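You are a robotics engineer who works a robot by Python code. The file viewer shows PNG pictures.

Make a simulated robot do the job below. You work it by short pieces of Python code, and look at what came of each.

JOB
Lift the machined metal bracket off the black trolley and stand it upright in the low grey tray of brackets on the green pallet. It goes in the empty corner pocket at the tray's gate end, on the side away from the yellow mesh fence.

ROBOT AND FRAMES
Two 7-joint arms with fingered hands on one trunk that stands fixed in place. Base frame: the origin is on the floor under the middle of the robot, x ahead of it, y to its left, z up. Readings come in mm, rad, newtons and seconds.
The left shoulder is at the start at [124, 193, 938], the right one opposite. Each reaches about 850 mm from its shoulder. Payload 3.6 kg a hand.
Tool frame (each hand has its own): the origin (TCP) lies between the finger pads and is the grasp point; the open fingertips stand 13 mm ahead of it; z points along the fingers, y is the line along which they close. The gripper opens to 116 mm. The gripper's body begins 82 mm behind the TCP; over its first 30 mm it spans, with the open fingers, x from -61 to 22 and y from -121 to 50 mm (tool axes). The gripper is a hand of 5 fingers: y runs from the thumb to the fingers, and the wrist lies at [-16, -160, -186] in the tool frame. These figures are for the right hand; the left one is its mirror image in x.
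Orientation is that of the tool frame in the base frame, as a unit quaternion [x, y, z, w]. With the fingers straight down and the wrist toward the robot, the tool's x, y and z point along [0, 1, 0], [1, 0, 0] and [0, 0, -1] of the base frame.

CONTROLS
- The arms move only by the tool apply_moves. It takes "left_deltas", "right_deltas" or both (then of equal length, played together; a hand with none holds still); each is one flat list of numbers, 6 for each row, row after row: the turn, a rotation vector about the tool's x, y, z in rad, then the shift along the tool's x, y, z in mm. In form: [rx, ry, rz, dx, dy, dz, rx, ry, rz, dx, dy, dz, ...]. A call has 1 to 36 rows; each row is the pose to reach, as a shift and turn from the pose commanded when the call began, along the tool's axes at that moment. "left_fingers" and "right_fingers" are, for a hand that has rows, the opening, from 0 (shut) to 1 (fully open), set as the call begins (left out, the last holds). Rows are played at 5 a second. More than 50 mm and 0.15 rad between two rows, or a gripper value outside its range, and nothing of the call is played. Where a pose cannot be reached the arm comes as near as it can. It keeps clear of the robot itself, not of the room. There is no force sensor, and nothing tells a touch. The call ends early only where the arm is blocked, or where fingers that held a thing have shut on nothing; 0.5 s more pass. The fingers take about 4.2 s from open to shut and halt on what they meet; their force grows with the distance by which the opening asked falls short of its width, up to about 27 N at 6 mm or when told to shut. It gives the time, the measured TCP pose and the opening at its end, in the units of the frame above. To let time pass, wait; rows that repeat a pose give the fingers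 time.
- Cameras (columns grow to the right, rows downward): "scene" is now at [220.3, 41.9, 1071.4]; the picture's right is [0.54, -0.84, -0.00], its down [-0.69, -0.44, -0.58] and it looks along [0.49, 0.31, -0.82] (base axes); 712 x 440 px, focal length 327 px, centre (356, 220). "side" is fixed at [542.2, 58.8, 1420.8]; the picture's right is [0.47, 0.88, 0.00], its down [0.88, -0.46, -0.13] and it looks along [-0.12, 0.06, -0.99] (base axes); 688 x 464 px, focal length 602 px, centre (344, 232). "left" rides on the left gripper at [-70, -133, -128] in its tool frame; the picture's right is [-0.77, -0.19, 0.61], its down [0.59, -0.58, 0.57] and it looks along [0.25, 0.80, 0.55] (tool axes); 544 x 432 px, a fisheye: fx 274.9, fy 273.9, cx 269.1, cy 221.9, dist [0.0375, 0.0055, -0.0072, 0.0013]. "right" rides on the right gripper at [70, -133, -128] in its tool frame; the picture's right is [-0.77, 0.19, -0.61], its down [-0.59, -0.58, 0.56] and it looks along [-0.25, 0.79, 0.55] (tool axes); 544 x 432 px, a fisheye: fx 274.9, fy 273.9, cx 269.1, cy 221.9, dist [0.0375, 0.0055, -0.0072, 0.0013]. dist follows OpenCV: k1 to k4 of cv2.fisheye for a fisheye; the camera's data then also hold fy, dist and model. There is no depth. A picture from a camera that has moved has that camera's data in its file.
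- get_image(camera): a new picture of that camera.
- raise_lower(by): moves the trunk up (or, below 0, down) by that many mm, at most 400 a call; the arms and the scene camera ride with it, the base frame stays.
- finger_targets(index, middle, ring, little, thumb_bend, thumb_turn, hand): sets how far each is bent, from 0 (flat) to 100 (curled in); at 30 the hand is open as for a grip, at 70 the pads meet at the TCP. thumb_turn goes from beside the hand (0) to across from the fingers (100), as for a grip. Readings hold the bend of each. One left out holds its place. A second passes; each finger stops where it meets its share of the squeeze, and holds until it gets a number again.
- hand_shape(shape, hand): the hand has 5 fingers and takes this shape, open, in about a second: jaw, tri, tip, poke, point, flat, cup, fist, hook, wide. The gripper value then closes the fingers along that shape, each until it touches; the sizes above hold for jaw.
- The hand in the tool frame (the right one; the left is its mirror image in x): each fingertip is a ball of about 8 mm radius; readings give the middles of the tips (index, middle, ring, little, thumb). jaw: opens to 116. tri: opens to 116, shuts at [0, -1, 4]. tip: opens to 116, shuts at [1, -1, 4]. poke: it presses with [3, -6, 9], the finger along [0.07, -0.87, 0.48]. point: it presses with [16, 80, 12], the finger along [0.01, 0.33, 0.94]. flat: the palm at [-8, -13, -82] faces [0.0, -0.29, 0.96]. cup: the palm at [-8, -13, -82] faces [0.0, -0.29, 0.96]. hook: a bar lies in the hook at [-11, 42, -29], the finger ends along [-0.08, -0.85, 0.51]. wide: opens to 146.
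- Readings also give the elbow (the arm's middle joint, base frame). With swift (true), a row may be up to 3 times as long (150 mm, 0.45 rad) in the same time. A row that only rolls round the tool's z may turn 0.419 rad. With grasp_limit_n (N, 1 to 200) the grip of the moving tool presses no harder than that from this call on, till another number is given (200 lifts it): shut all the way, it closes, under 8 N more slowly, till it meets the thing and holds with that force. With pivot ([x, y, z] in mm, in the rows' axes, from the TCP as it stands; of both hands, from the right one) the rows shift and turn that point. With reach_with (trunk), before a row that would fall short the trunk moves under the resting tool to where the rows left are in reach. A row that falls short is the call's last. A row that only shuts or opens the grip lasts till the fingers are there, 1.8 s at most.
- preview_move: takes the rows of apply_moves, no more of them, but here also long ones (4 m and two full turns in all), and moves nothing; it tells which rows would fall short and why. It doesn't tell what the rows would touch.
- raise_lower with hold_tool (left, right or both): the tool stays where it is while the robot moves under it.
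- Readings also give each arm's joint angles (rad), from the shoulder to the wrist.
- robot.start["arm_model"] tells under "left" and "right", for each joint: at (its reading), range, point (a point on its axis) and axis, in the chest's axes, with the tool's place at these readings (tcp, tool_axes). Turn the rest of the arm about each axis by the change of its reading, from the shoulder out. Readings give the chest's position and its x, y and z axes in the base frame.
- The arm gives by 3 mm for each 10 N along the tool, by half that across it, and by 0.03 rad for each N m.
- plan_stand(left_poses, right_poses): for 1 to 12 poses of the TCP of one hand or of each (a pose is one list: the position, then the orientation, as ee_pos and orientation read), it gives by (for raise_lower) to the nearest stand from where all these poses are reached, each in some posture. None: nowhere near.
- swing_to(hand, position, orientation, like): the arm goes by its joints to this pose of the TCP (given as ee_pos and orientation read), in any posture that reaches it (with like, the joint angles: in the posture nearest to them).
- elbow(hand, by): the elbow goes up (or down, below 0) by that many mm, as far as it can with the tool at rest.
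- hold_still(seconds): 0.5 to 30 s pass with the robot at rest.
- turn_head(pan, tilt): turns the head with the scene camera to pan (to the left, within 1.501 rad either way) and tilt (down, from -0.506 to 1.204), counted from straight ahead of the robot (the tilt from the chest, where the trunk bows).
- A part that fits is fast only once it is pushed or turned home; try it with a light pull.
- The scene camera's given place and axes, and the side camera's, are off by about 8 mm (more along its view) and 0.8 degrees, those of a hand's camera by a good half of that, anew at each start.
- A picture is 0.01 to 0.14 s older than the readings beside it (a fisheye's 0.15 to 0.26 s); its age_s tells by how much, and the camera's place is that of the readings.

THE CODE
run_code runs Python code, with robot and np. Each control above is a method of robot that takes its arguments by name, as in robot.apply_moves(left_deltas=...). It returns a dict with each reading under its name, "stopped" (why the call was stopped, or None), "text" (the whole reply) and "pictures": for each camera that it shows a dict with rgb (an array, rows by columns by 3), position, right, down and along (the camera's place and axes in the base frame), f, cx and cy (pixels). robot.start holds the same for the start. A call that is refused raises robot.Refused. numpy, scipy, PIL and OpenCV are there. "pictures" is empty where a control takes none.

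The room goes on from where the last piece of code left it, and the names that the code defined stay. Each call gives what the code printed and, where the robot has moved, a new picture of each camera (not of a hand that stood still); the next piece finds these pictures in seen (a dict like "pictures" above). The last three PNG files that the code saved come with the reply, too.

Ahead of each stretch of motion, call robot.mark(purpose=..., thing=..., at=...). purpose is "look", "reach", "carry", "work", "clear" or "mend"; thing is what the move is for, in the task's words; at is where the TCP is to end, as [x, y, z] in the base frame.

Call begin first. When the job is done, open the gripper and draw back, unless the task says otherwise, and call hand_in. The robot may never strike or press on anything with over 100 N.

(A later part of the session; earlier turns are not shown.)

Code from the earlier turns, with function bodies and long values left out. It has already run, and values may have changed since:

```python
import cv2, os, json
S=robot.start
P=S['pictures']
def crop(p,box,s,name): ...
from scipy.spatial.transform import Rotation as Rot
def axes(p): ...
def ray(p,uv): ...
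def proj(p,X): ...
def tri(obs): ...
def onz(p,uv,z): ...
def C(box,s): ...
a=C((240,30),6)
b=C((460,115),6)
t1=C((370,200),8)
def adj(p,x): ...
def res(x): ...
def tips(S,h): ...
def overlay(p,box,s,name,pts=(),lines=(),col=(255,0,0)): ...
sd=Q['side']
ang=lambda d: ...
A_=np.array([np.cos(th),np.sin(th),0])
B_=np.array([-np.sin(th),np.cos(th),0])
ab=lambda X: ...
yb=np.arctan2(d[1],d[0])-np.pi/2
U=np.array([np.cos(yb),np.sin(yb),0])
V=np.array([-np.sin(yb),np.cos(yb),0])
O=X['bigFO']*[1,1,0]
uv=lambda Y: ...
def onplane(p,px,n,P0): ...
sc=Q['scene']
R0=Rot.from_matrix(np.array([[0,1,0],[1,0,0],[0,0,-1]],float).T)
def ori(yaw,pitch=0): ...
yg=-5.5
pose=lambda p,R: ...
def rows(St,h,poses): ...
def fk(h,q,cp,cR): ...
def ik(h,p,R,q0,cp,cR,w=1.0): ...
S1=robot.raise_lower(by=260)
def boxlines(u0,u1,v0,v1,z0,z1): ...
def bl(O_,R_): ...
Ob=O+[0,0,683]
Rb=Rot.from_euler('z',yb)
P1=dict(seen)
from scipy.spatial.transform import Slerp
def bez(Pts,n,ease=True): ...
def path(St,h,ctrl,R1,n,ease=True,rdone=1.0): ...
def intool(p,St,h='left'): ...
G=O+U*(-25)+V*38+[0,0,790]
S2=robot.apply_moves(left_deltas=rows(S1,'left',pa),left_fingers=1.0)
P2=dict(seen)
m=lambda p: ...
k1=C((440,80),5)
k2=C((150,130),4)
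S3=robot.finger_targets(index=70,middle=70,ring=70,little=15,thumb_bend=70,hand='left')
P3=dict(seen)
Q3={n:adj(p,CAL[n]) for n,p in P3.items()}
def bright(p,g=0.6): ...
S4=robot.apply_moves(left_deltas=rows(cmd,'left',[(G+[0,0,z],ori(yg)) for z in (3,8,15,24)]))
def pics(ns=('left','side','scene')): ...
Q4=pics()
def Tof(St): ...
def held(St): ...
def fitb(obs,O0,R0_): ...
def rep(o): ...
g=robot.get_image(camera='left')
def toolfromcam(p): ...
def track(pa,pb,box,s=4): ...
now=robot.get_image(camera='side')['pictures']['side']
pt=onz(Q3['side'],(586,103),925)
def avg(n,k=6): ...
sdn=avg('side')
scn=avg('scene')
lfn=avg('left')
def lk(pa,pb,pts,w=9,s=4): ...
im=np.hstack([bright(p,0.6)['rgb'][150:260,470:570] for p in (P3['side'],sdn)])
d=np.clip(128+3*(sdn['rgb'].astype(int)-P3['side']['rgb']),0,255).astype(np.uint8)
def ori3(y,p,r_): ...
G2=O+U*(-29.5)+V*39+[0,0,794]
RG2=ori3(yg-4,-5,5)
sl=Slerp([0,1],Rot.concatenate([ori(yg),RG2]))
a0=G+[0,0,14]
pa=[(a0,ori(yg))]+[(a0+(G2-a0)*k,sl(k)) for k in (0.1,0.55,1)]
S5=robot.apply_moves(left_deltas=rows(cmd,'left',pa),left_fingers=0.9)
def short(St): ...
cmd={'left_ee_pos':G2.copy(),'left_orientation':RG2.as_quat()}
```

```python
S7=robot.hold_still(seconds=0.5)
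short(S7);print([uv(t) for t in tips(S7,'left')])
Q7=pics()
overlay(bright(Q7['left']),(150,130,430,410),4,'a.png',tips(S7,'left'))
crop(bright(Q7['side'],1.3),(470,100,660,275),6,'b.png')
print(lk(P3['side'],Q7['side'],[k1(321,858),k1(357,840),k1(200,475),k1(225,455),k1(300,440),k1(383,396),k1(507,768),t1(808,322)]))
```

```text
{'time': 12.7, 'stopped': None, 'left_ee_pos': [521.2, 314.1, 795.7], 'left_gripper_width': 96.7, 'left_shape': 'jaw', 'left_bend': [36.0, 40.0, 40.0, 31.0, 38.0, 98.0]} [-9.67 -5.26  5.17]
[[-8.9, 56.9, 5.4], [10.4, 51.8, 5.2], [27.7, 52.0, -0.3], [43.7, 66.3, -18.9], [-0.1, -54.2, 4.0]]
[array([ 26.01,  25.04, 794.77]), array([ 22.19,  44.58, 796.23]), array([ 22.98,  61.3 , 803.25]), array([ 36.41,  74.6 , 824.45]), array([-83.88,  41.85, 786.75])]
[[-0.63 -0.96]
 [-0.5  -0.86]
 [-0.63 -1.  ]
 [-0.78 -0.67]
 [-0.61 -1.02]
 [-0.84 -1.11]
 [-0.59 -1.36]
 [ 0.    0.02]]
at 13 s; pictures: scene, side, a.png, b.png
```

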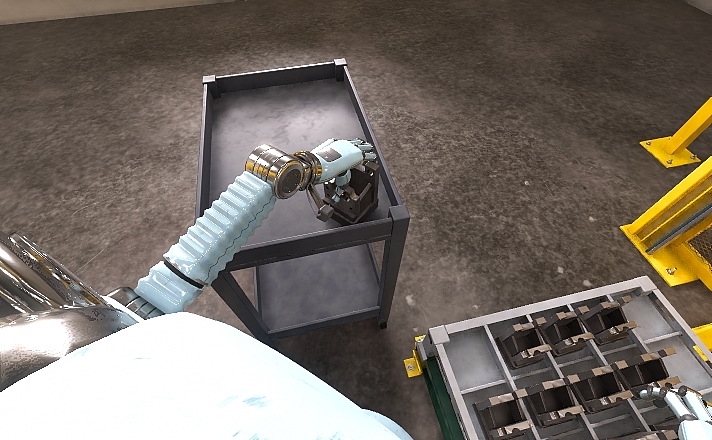

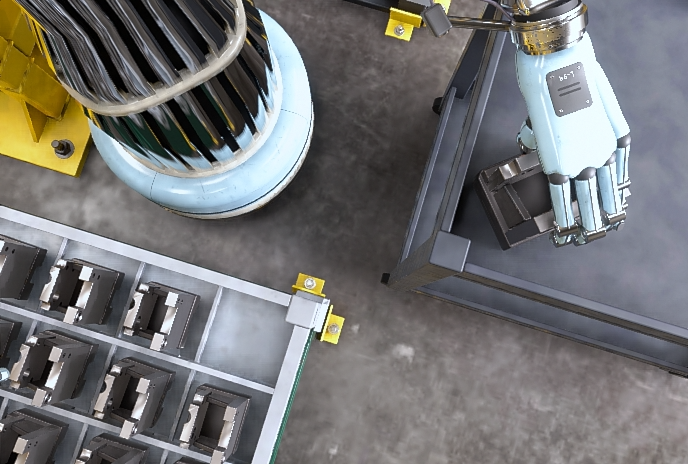

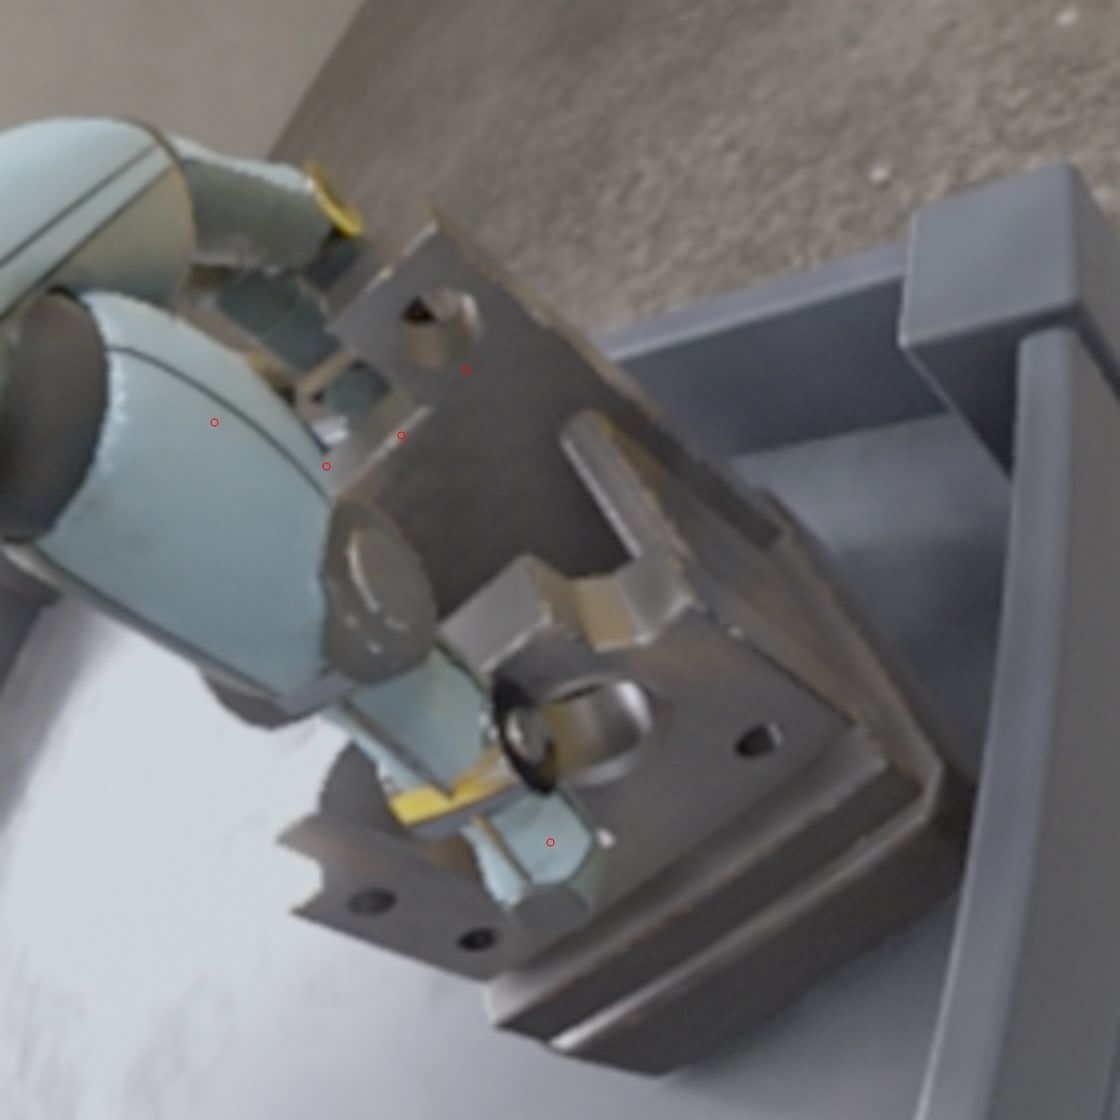

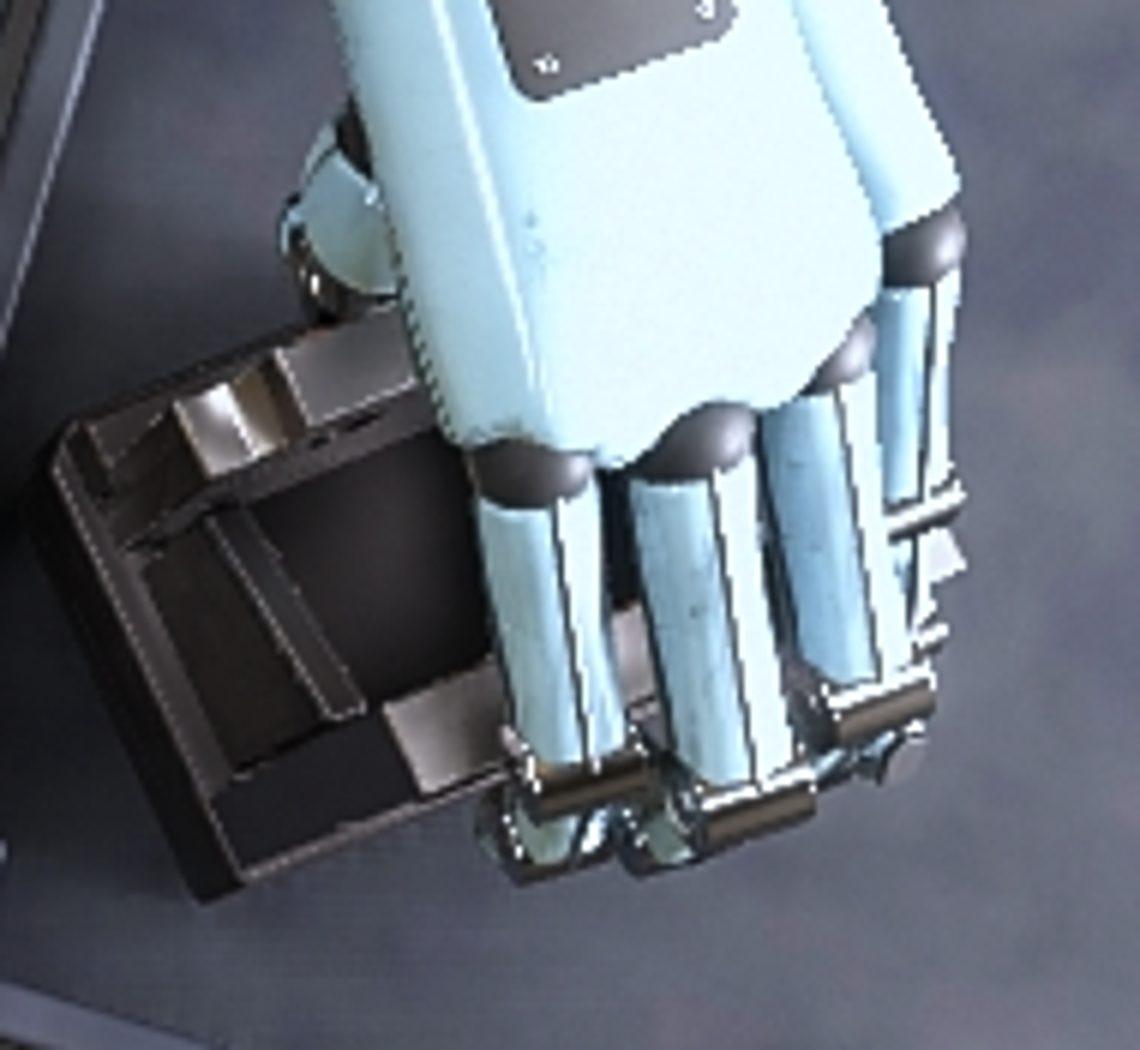

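```python
S8=robot.finger_targets(index=100,middle=100,ring=100,little=15,thumb_bend=100,hand='left')
short(S8);print([uv(t) for t in tips(S8,'left')])
S9=robot.hold_still(seconds=1.0)
short(S9);print([uv(t) for t in tips(S9,'left')])
Q9=pics()
overlay(bright(Q9['left']),(150,130,430,410),4,'a.png',tips(S9,'left'))
crop(bright(Q9['side'],1.3),(470,100,660,275),6,'b.png')
TP=[k1(321,858),k1(357,840),k1(200,475),k1(225,455),k1(300,440),k1(383,396),k1(507,768),t1(808,322)]
print(lk(P3['side'],Q9['side'],TP))
```

```text
{'time': 13.9, 'stopped': None, 'left_ee_pos': [521.6, 313.7, 795.6], 'left_gripper_width': 93.1, 'left_shape': 'fingers', 'left_bend': [38.0, 41.0, 42.0, 15.0, 39.0, 98.0]} [-10.14  -5.27   4.87]
[[-9.2, 55.1, 6.8], [9.8, 50.2, 3.9], [36.8, 47.8, 1.0], [52.6, 77.9, -32.1], [-0.1, -54.2, 4.0]]
[array([ 24.66,  24.14, 793.14]), array([ 20.92,  43.2 , 797.17]), array([ 20.26,  70.  , 802.11]), array([ 48.05,  80.69, 839.05]), array([-83.41,  41.91, 786.64])]
{'time': 14.9, 'stopped': None, 'left_ee_pos': [521.7, 313.7, 795.7], 'left_gripper_width': 93.1, 'left_shape': 'fingers', 'left_bend': [38.0, 41.0, 42.0, 15.0, 39.0, 98.0]} [-10.3   -5.26   4.87]
[[-9.2, 55.1, 6.8], [9.8, 50.2, 3.9], [36.8, 47.8, 1.0], [52.6, 77.9, -32.1], [-1.8, -54.4, 4.4]]
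[array([ 24.72,  24.  , 793.23]), array([ 21.04,  43.06, 797.26]), array([ 20.45,  69.87, 802.21]), array([ 48.28,  80.47, 839.14]), array([-83.59,  40.43, 786.19])]
[[-0.62 -0.94]
 [-0.47 -0.84]
 [-0.63 -1.03]
 [-0.8  -0.71]
 [-0.55 -0.93]
 [-0.86 -1.15]
 [-0.59 -1.43]
 [ 0.01  0.02]]
at 15 s; pictures: scene, left, side, a.png, b.png
```

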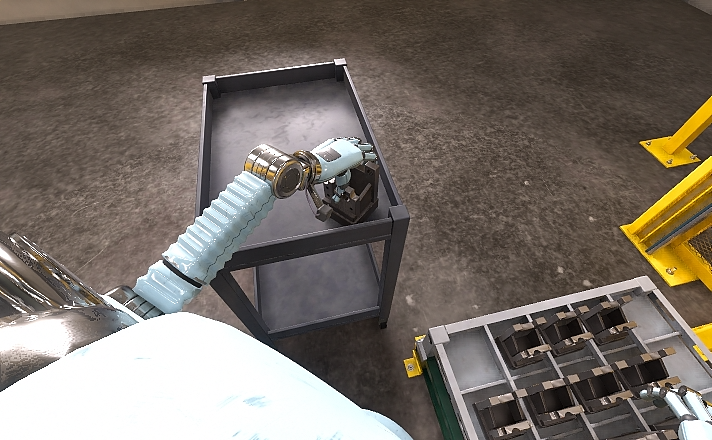

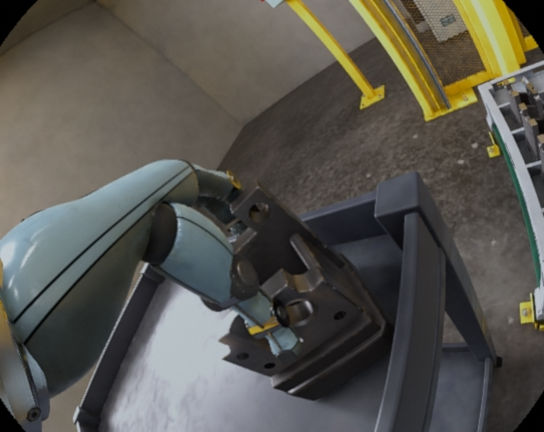

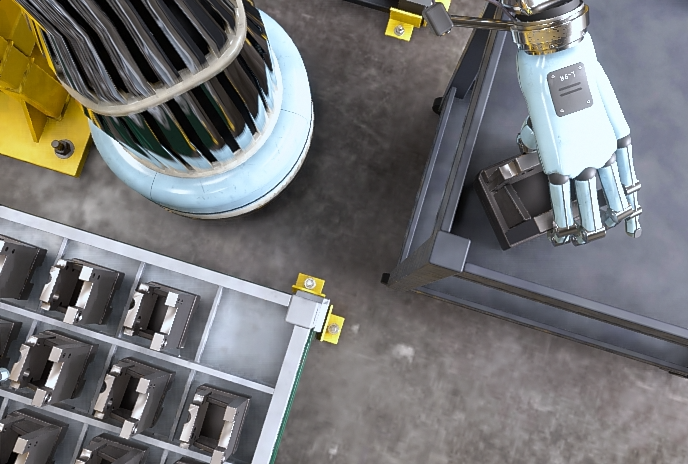

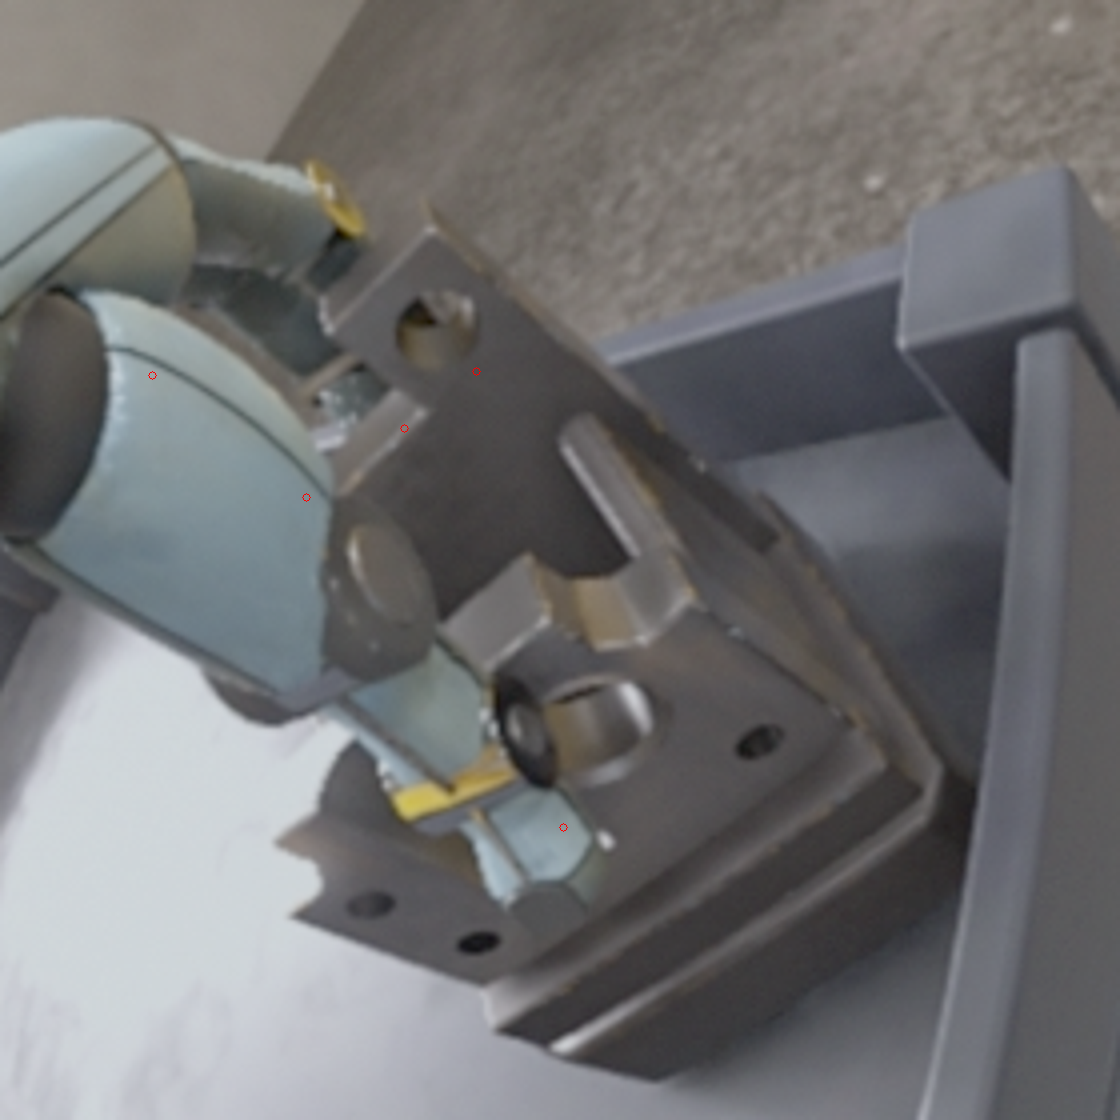

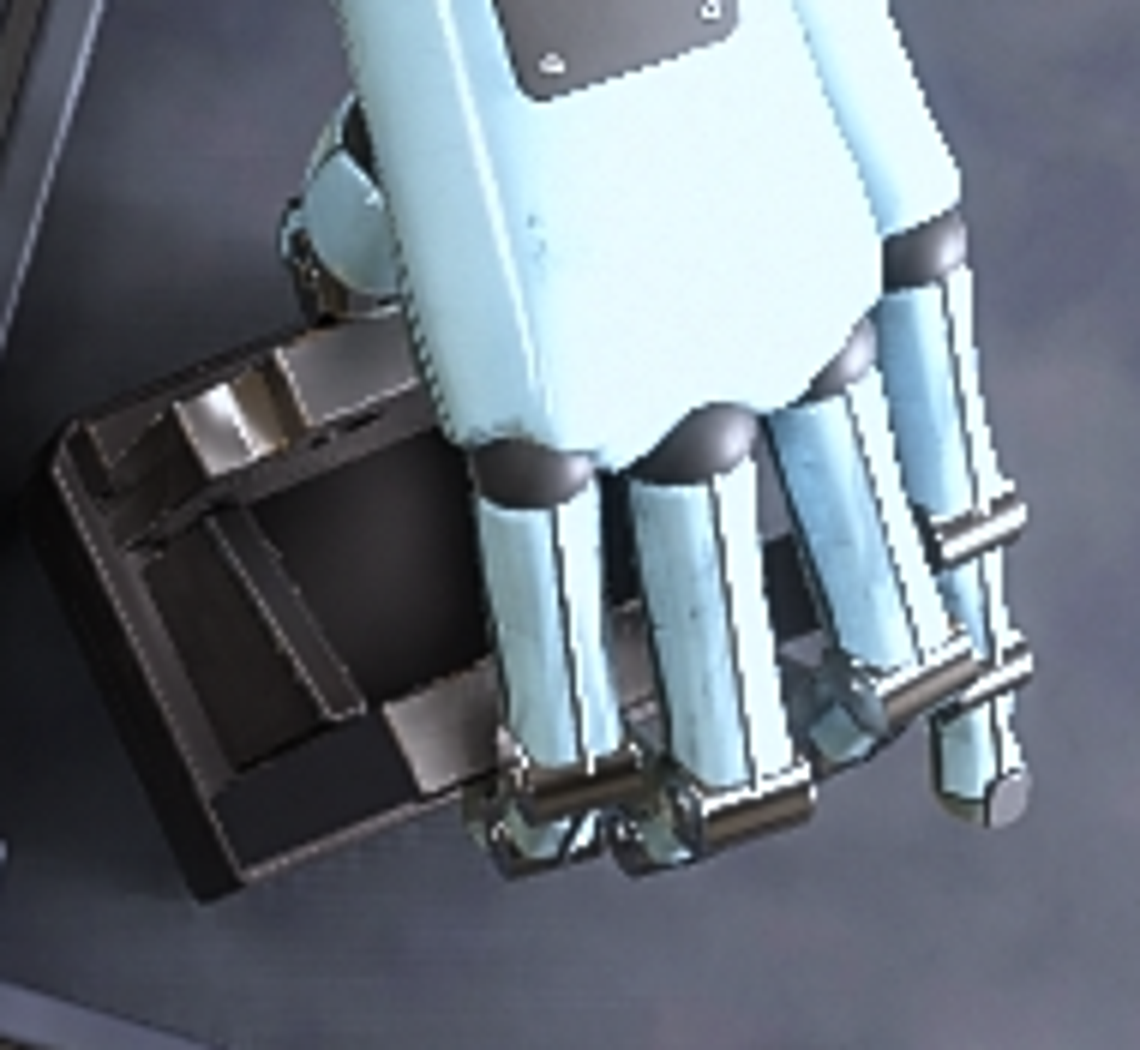

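```python
for z in (738,745): print('right rail inner',ab(onz(sd,t1(775,505),z)),ab(onz(sd,t1(1200,650),z)),'front rail inner',ab(onz(sd,t1(640,255),z)))
print('rib',uv(tri([(sc,a(578,452)),(sd,b(412,628))])[0]),uv(onplane(sc,a(472,592),V,O+V*14)),uv(onplane(sd,b(800,460),U,O)),uv(tri([(sc,a(332,337)),(sd,b(805,460))])[0]))
Ob2=Ob-U*3.5-V*0.5
TB=np.array([-58.2,43,100.]); RHB=ori3(-7,-15,0)   # hand in the bracket frame
def hand_of(Ob_,Rb_): return Ob_+Rb_.apply(TB),Rb_*RHB
E=np.array([19,50,0.])
def bpose(edge,yaw,tilt):
    R=Rot.from_euler('ZY',[yaw,tilt],degrees=True); return edge-R.apply(E),R
G3,RG3=hand_of(Ob2,Rb);print(G3)
e0=Ob2+Rb.apply(E)
eN=A_*260+B_*(-470)+[0,0,257]
eM=A_*298+B_*(-436)+[0,0,257]
for n,e,y in (('N',eN,-45),('M',eM,45)):
    ps=[pose(*hand_of(*bpose(e+[0,0,dz],y,t))) for dz,t in ((160,26),(60,26),(0,26),(0,13),(0,0),(80,0))]
    print(n,[robot.plan_stand(left_poses=[p])['by'] for p in ps],robot.plan_stand(left_poses=ps)['by'])
ps=[(G2+[0,0,55],RG2),(G3+[0,0,55],RG3),(G3,RG3),hand_of(*bpose(e0,yg,20)),hand_of(*bpose(e0+[0,0,90],yg,26)),hand_of(*bpose(eN+[0,0,520],-45,26))]
print(robot.preview_move(left_deltas=rows(cmd,'left',ps))['text'])
```

```text
right rail inner [ 543.7  -243.74  738.  ] [ 607.03 -246.    738.  ] front rail inner [ 515.53 -214.66  738.  ]
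right rail inner [ 542.51 -244.72  745.  ] [ 605.19 -246.95  745.  ] front rail inner [ 514.62 -215.93  745.  ]
rib [ -2.59  10.06 783.11] [-38.81  14.   763.45] [ -0.    26.36 914.88] [ -3.41  88.77 783.69]
[490.54 321.91 783.  ]
N [-200.0, -300.0, -300.0, -300.0, -300.0, -300.0] -300.0
M [None, None, None, None, None, None] None
every row is in reach
left fingertips at the last pose, as now bent (base frame): [[519.0, -183.0, 885.0], [531.0, -168.0, 886.0], [552.0, -150.0, 889.0], [587.0, -167.0, 914.0], [459.0, -95.0, 907.0]]
at 15 s; pictures: scene, side
```

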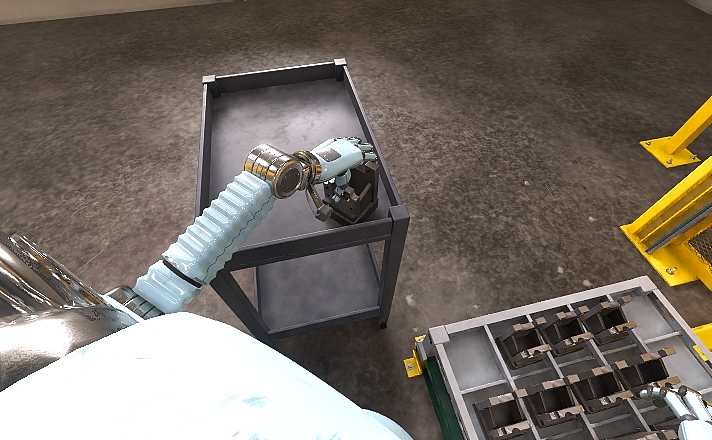

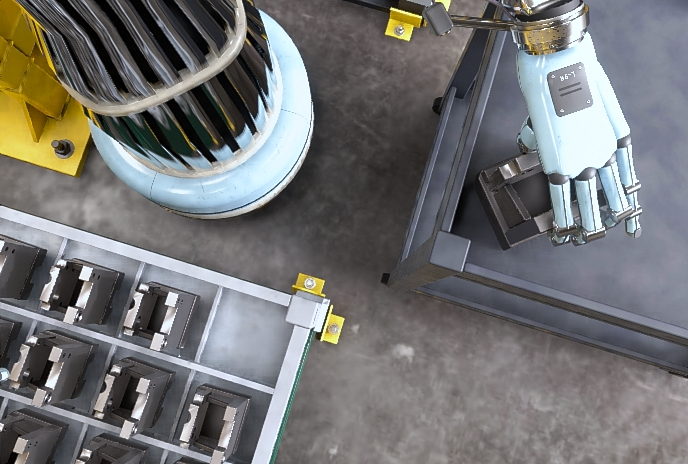

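```python
def go(pa,**kw):
    global cmd
    St=robot.apply_moves(left_deltas=rows(cmd,'left',pa),**kw)
    cmd={'left_ee_pos':np.array(pa[-1][0],float),'left_orientation':pa[-1][1].as_quat()}
    short(St);print('cmd',cmd['left_ee_pos'],(pa[-1][1]*R0.inv()).as_euler('ZYX',degrees=True));return St
robot.mark(purpose='mend',thing='machined metal bracket',at=[float(v) for v in G3])
S10=go([(G2+U*du+[0,0,z],RG2) for du,z in ((0,0.5),(0,2),(0,8),(0,20),(0,34),(-1,46))],left_fingers=0.94)
print([uv(t) for t in tips(S10,'left')])
Q10=pics(('side',));print(lk(P3['side'],Q10['side'],TP))
if S10['stopped'] is None and S10['left_gripper_width']>100:
    sl=Slerp([0,1],Rot.concatenate([RG2,RG3]))
    st=cmd['left_ee_pos'];n=11
    zs=[848,852,853,853,852,851,849,846,842,838,834]
    pa=[(np.r_[(st+(G3-st)*k)[:2],z],sl(k)) for k,z in zip([0.02,0.12,0.27,0.44,0.61,0.76,0.88,0.96,1,1,1],zs)]
    S11=go(pa,left_fingers=0.3)
    print([uv(t) for t in tips(S11,'left')])
```

```text
{'time': 17.4, 'stopped': None, 'left_ee_pos': [519.6, 315.1, 839.3], 'left_gripper_width': 109.7, 'left_shape': 'jaw', 'left_bend': [32.0, 32.0, 32.0, 33.0, 0.0, 98.0]} [-9.41 -5.04  5.05]
[[-9.2, 61.8, 4.8], [9.6, 61.4, 5.3], [27.5, 63.5, -0.2], [44.0, 63.0, -16.7], [-0.7, -62.6, 4.3]]
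cmd [521.27 315.47 840.  ] [-9.5 -5.   5. ]
[array([ 29.17,  25.45, 839.16]), array([ 29.97,  44.21, 840.28]), array([ 32.64,  61.41, 847.49]), array([ 31.62,  76.5 , 865.27]), array([-93.98,  42.45, 829.47])]
[[ -0.64  -0.98]
 [ -0.51  -0.85]
 [ -0.62  -1.03]
 [ -0.79  -0.69]
 [ -0.6   -0.94]
 [ -0.9   -1.22]
 [  8.59 -11.87]
 [  0.01   0.04]]
{'time': 20.1, 'stopped': None, 'left_ee_pos': [490.2, 321.1, 834.4], 'left_gripper_width': 34.2, 'left_shape': 'jaw', 'left_bend': [59.0, 58.0, 58.0, 58.0, 58.0, 100.0]} [-12.12 -15.04  -0.04]
[[-9.3, 24.5, 4.0], [10.1, 24.6, 4.1], [26.7, 25.5, 0.3], [44.6, 28.9, -16.6], [-0.4, -26.3, 4.8]]
cmd [490.54 321.91 834.  ] [-12.43 -15.    -0.  ]
[array([-38.52,  29.55, 836.9 ]), array([-36.13,  48.8 , 836.82]), array([-34.32,  65.3 , 840.71]), array([-33.32,  83.22, 857.9 ]), array([-86.  ,  44.08, 822.94])]
at 20 s; pictures: scene, left, side
```

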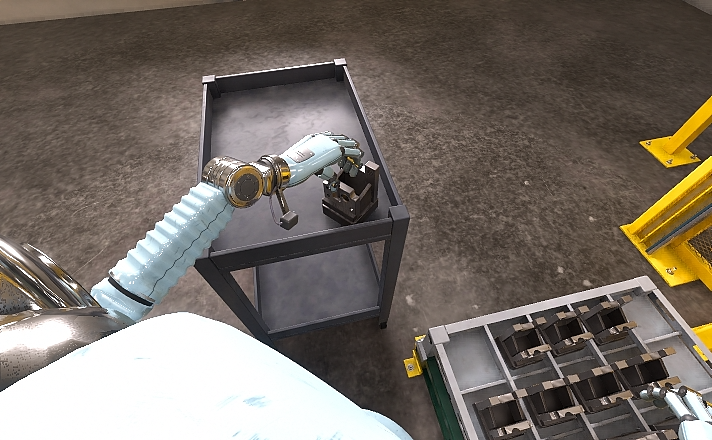

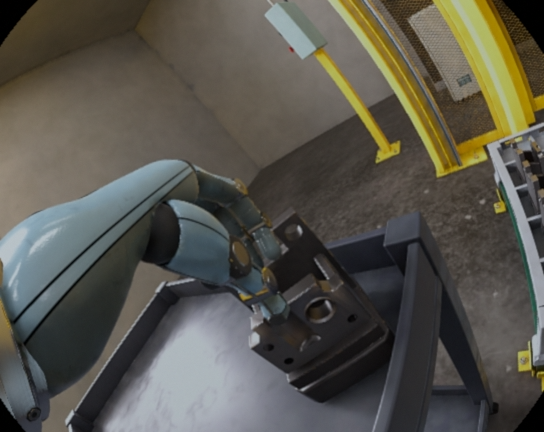

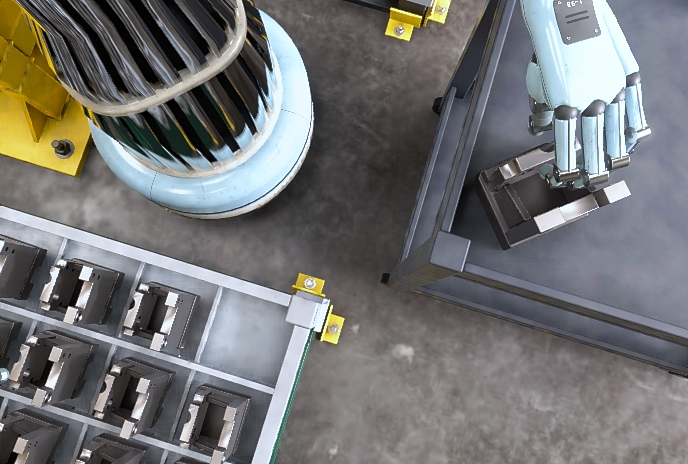

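```python
Q11=pics()
overlay(bright(Q11['left']),(150,130,430,410),4,'a.png',tips(S11,'left'),bl(Ob2,Rb))
overlay(bright(Q11['side'],1.3),(470,80,670,260),6,'b.png',tips(S11,'left'))
crop(bright(Q11['scene'],0.8),(290,120,400,230),9,'c.png')
```

```text
at 20 s; pictures: a.png, b.png, c.png
```

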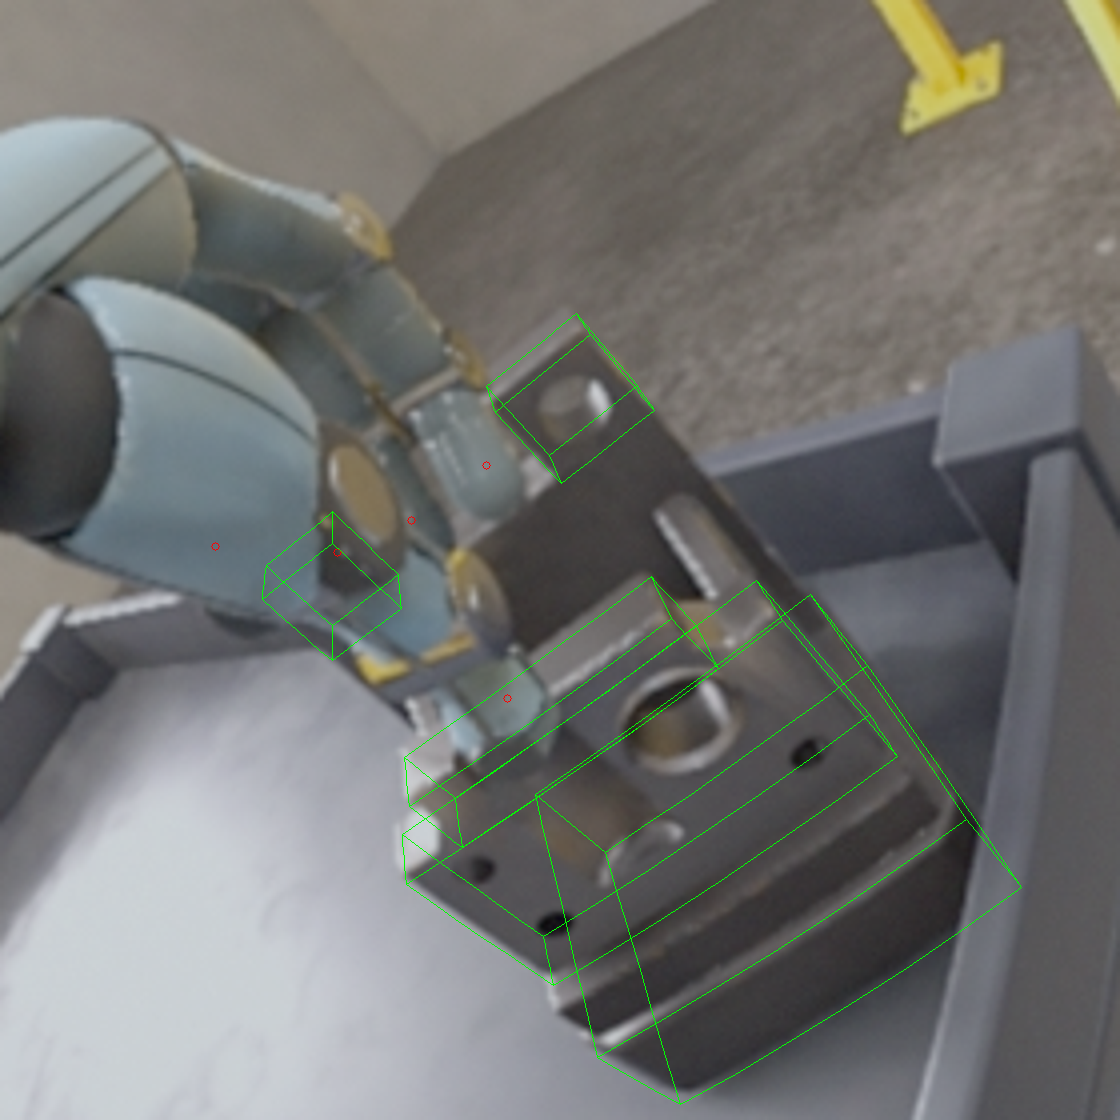

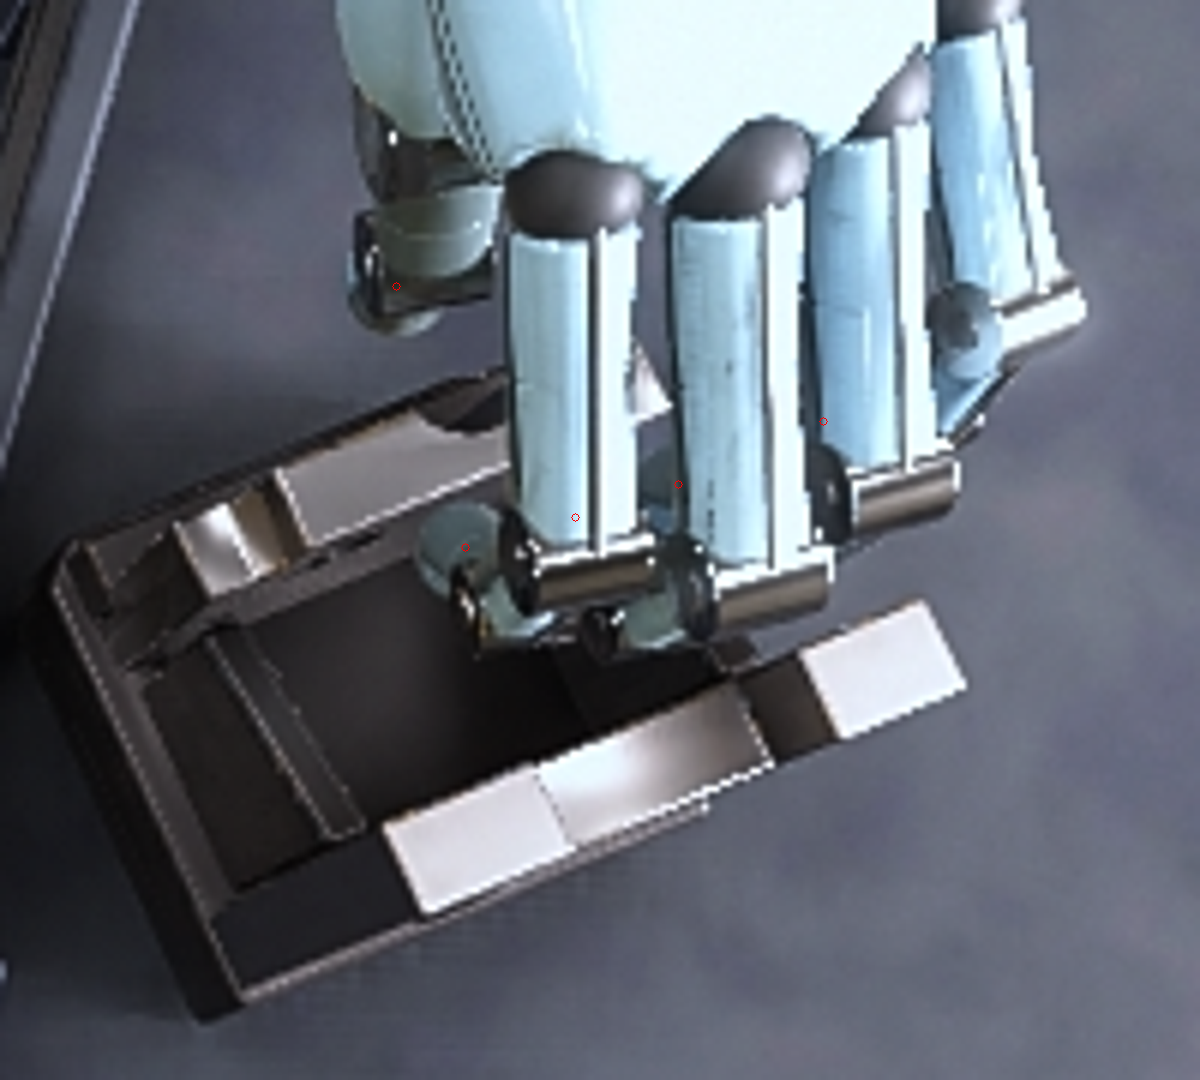

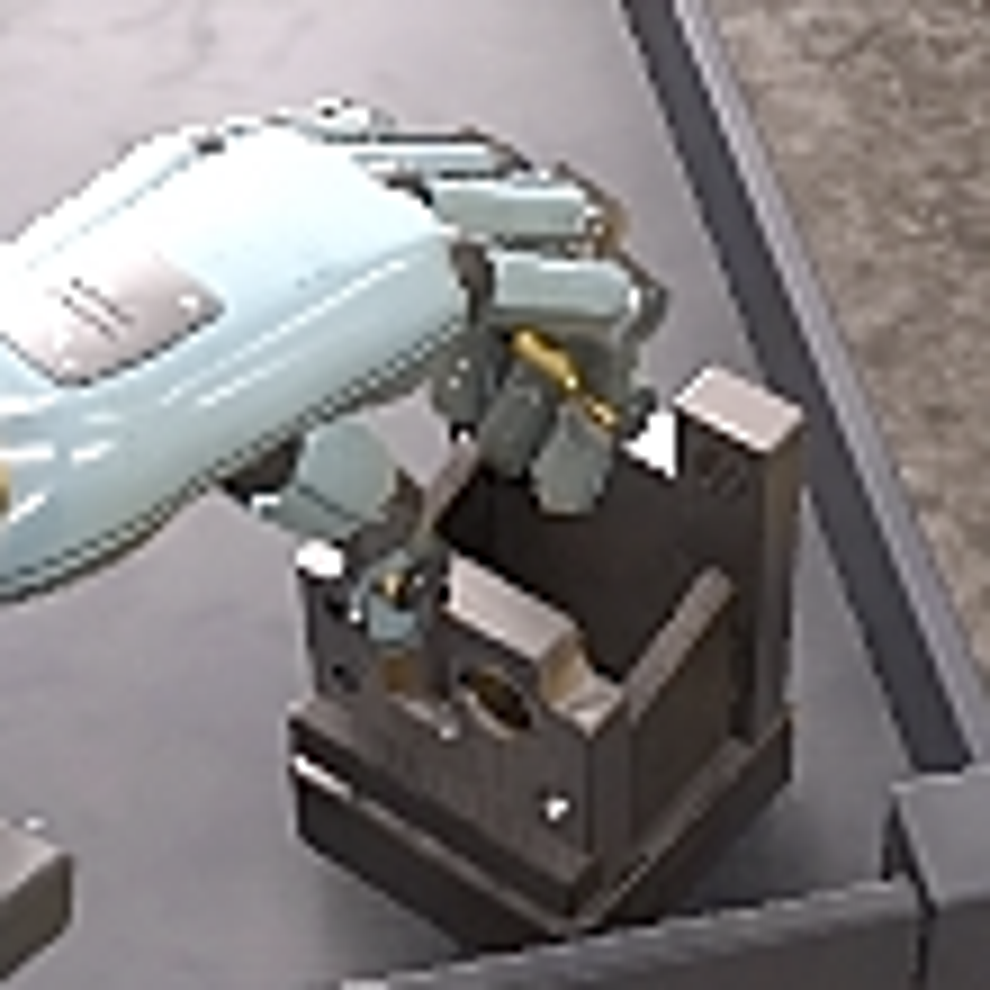

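```python
k3=C((470,80),6)
sT11=intool(Q11['side'],S11);lT11=intool(Q11['left'],S11)
for n,u_,v_ in (('thIP',(365,258),(480,595)),('thMCP',(362,140),(362,490)),('iPIP',(515,555),(367,225)),('iDIP',(465,608),(463,357)),('itip',(463,550),(487,483)),('thtip',(397,285),(503,722))):
    Xw,e=tri([(Q11['side'],k3(*u_)),(Q11['left'],k2(*v_))]);print(n,tri([(sT11,k3(*u_)),(lT11,k2(*v_))])[0],uv(Xw),e)
print('middle PIP back',uv(onz(Q11['side'],k3(775,612),885)),'middle DIP back',uv(onz(Q11['side'],k3(650,660),858)))
```

```text
thIP [-11.62 -22.81 -15.01] [-89.07  33.15 842.98] [0.39 0.39]
thMCP [-16.89 -26.93 -46.76] [-101.81   29.36  872.58] [1.24 1.24]
iPIP [-21.52  46.78 -40.78] [-30.11  16.29 885.94] [0.28 0.28]
iDIP [-18.05  39.95  -8.69] [-27.99  19.52 853.18] [0.79 0.79]
itip [-7.63 23.44  7.1 ] [-38.55  31.23 833.63] [0.72 0.72]
thtip [  1.96 -28.15   7.65] [-86.77  46.54 819.7 ] [0.87 0.87]
middle PIP back [ -6.9   49.18 885.  ] middle DIP back [ -8.57  40.4  858.  ]
at 20 s; pictures: none, as the robot has not moved
```

```python
robot.mark(purpose='reach',thing='machined metal bracket',at=[float(v) for v in G3])
S12=go([(G3+[0,0,z],RG3) for z in (42,28,15,5,0)])
if S12['stopped'] is None and abs(S12['left_ee_pos'][2]-G3[2])<3:
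    S13=go([(G3,RG3)]*2,left_fingers=0.0)
    print([uv(t) for t in tips(S13,'left')])
    Q13=pics()
    overlay(bright(Q13['left']),(150,130,430,410),4,'a.png',tips(S13,'left'))
    overlay(bright(Q13['side'],1.3),(470,80,670,260),6,'b.png',tips(S13,'left'))
    print(lk(P3['side'],Q13['side'],TP))
```

```text
{'time': 21.5, 'stopped': None, 'left_ee_pos': [490.1, 321.5, 784.0], 'left_gripper_width': 34.2, 'left_shape': 'jaw', 'left_bend': [59.0, 58.0, 58.0, 58.0, 58.0, 100.0]} [-12.12 -15.04  -0.04]
[[-9.1, 25.1, 4.6], [10.1, 24.6, 4.1], [26.7, 25.5, 0.3], [44.6, 28.9, -16.6], [-0.4, -26.3, 4.8]]
cmd [490.54 321.91 783.  ] [-12.43 -15.    -0.  ]
{'time': 23.4, 'stopped': None, 'left_ee_pos': [490.4, 322.5, 784.2], 'left_gripper_width': 12.3, 'left_shape': 'jaw', 'left_bend': [65.0, 66.0, 67.0, 68.0, 66.0, 100.0]} [-12.19 -14.87  -0.05]
[[-8.4, 15.1, 4.0], [10.1, 13.7, 3.9], [27.2, 13.6, -1.1], [44.1, 14.4, -16.5], [0.1, -14.6, 3.0]]
cmd [490.54 321.91 783.  ] [-12.43 -15.    -0.  ]
[array([-47.38,  32.89, 784.22]), array([-46.56,  51.43, 783.94]), array([-45.92,  68.57, 788.73]), array([-47.08,  85.74, 803.81]), array([-75.13,  44.74, 777.55])]
[[-0.63 -1.  ]
 [-0.57 -0.88]
 [-0.62 -1.08]
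 [-0.79 -0.71]
 [-0.57 -0.93]
 [-0.84 -1.08]
 [-0.57 -0.92]
 [ 0.03  0.01]]
at 23 s; pictures: scene, left, side, a.png, b.png
```

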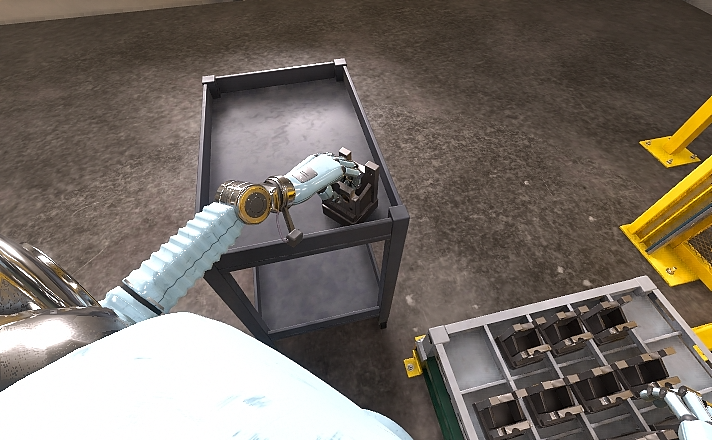

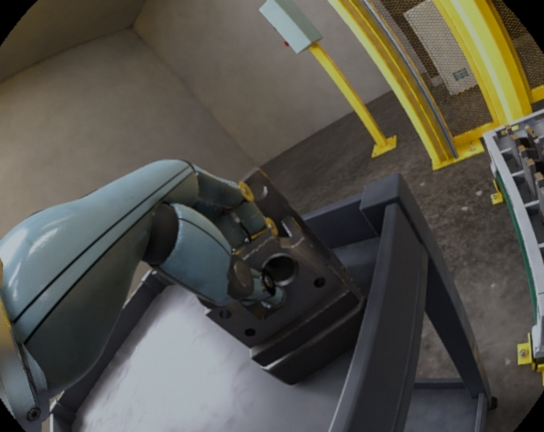

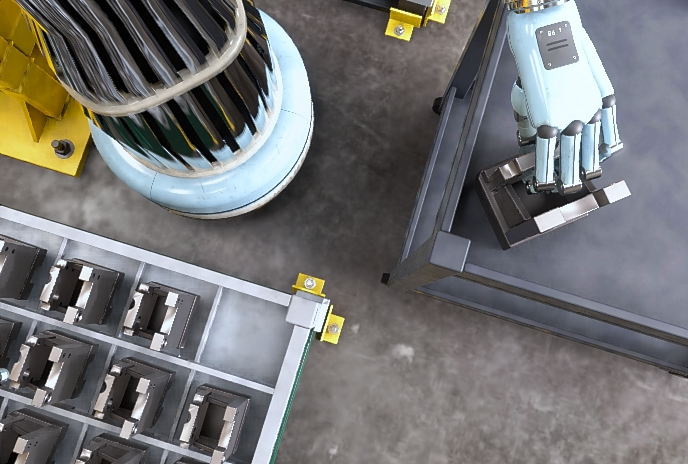

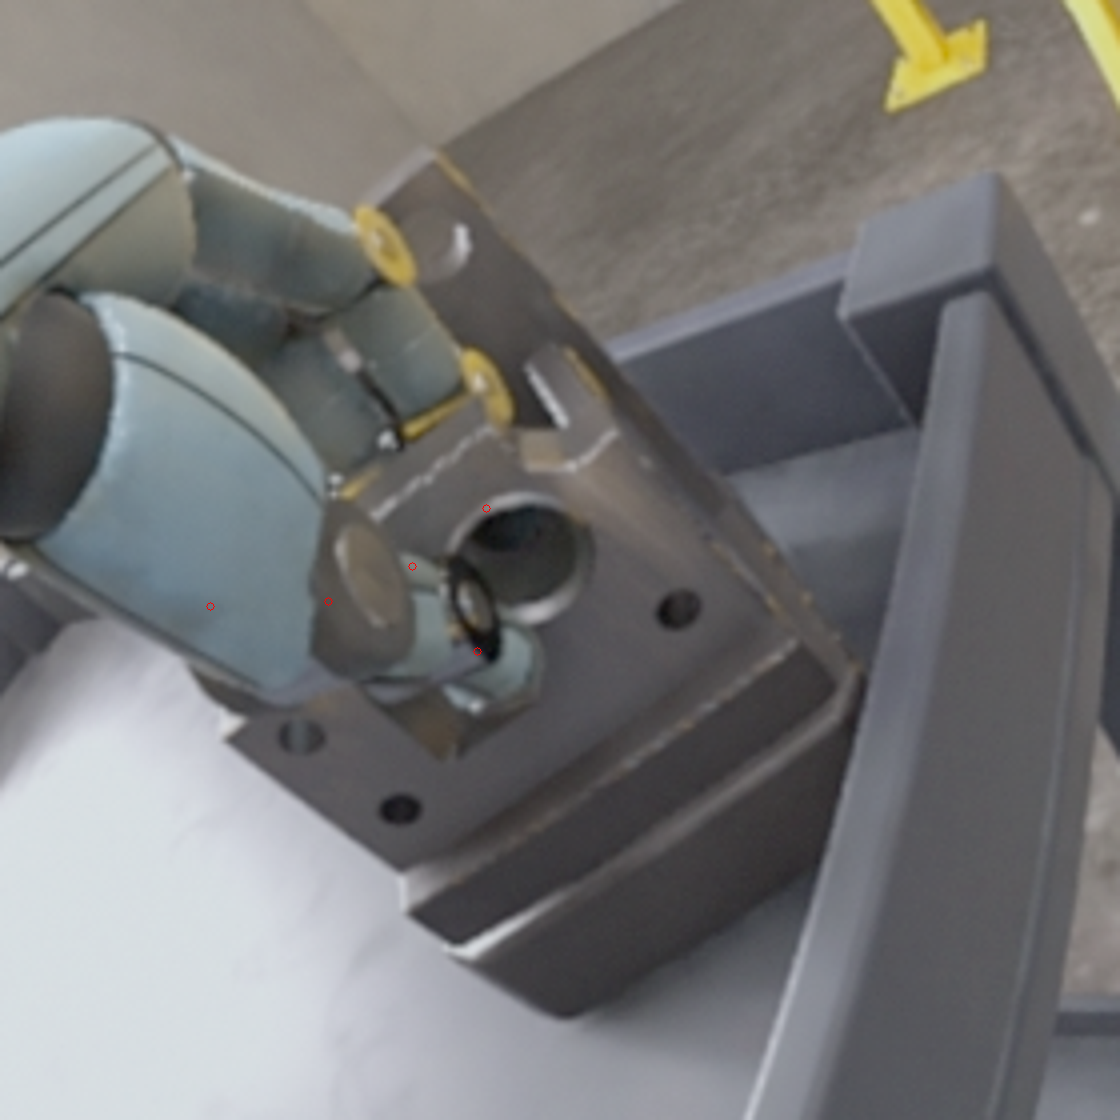

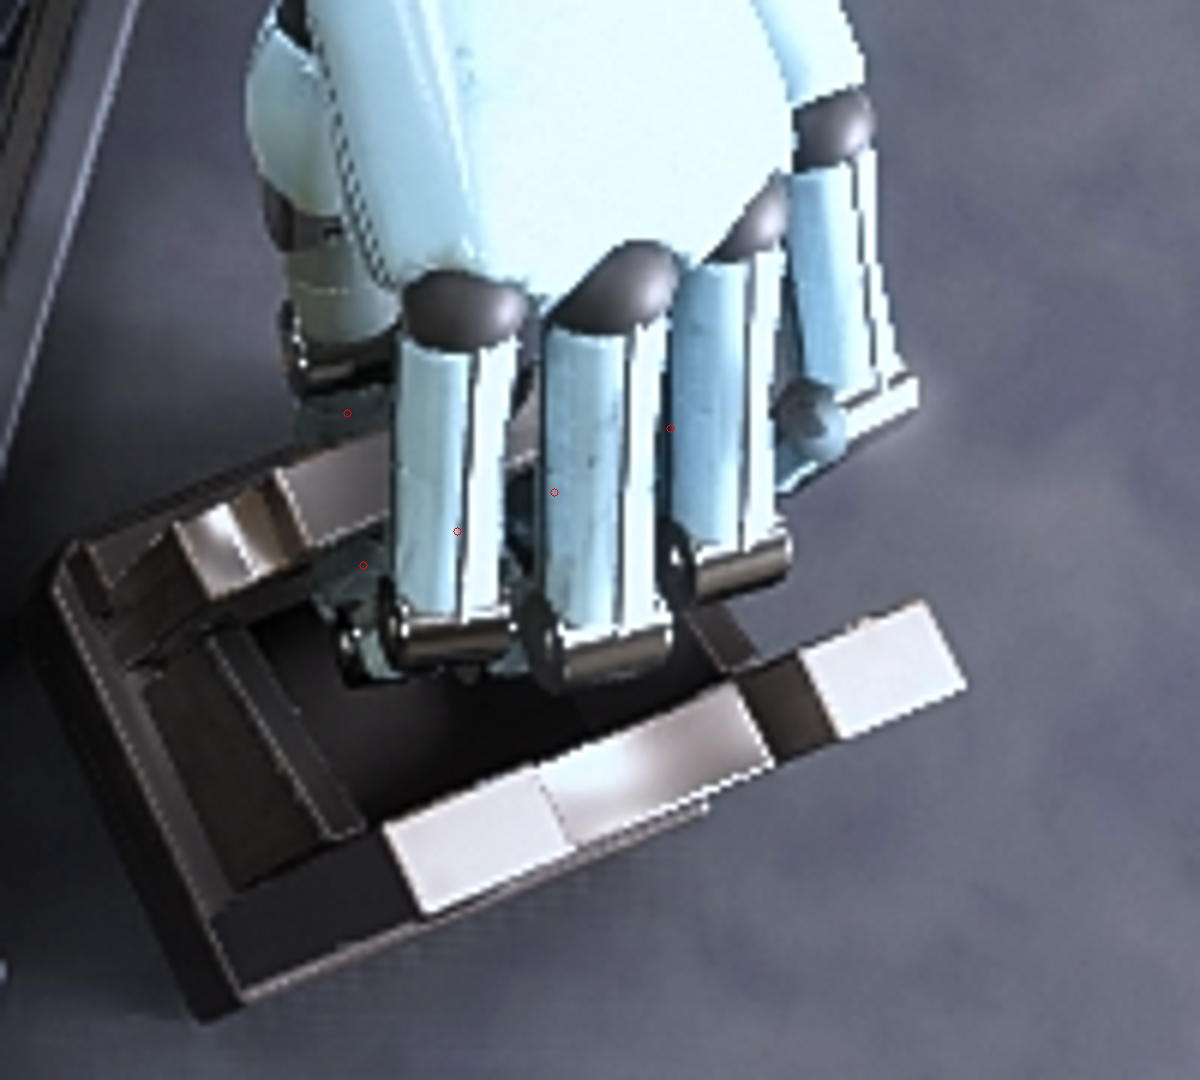

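```python
PlN=hand_of(*bpose(eN,-45,0))[0]
robot.mark(purpose='carry',thing='machined metal bracket',at=[float(v) for v in PlN])
pa=[hand_of(*bpose(e0+[0,0,dz],np.degrees(yb),t)) for t,dz in ((1.5,3),(5,5),(9,5),(13,5),(17,5),(20,7),(22.5,11),(24,16),(25,21))]
S14=go(pa)
p3,R3=Tof(S13); Ot=R3.inv().apply(Ob2-p3); Rt=R3.inv()*Rb
Q14=pics()
overlay(bright(Q14['left']),(150,130,430,410),4,'a.png',tips(S14,'left'),bl(*held(S14)))
overlay(bright(Q14['side'],1.0),(470,130,688,330),5,'b.png',tips(S14,'left'),bl(*held(S14)))
overlay(bright(Q14['scene'],0.8),(290,110,420,240),8,'c.png',[],bl(*held(S14)))
```

```text
{'time': 25.6, 'stopped': None, 'left_ee_pos': [534.0, 318.1, 818.1], 'left_gripper_width': 9.6, 'left_shape': 'jaw', 'left_bend': [67.0, 68.0, 70.0, 70.0, 65.0, 100.0]} [-12.09  10.37  -2.98]
[[-8.4, 11.3, 4.1], [10.1, 10.6, 4.1], [27.1, 7.9, 0.6], [43.3, 10.7, -16.6], [-0.6, -15.5, 2.6]]
cmd [539.82 317.23 827.26] [-12.29   9.82  -3.  ]
at 26 s; pictures: scene, left, side, a.png, b.png, c.png
```

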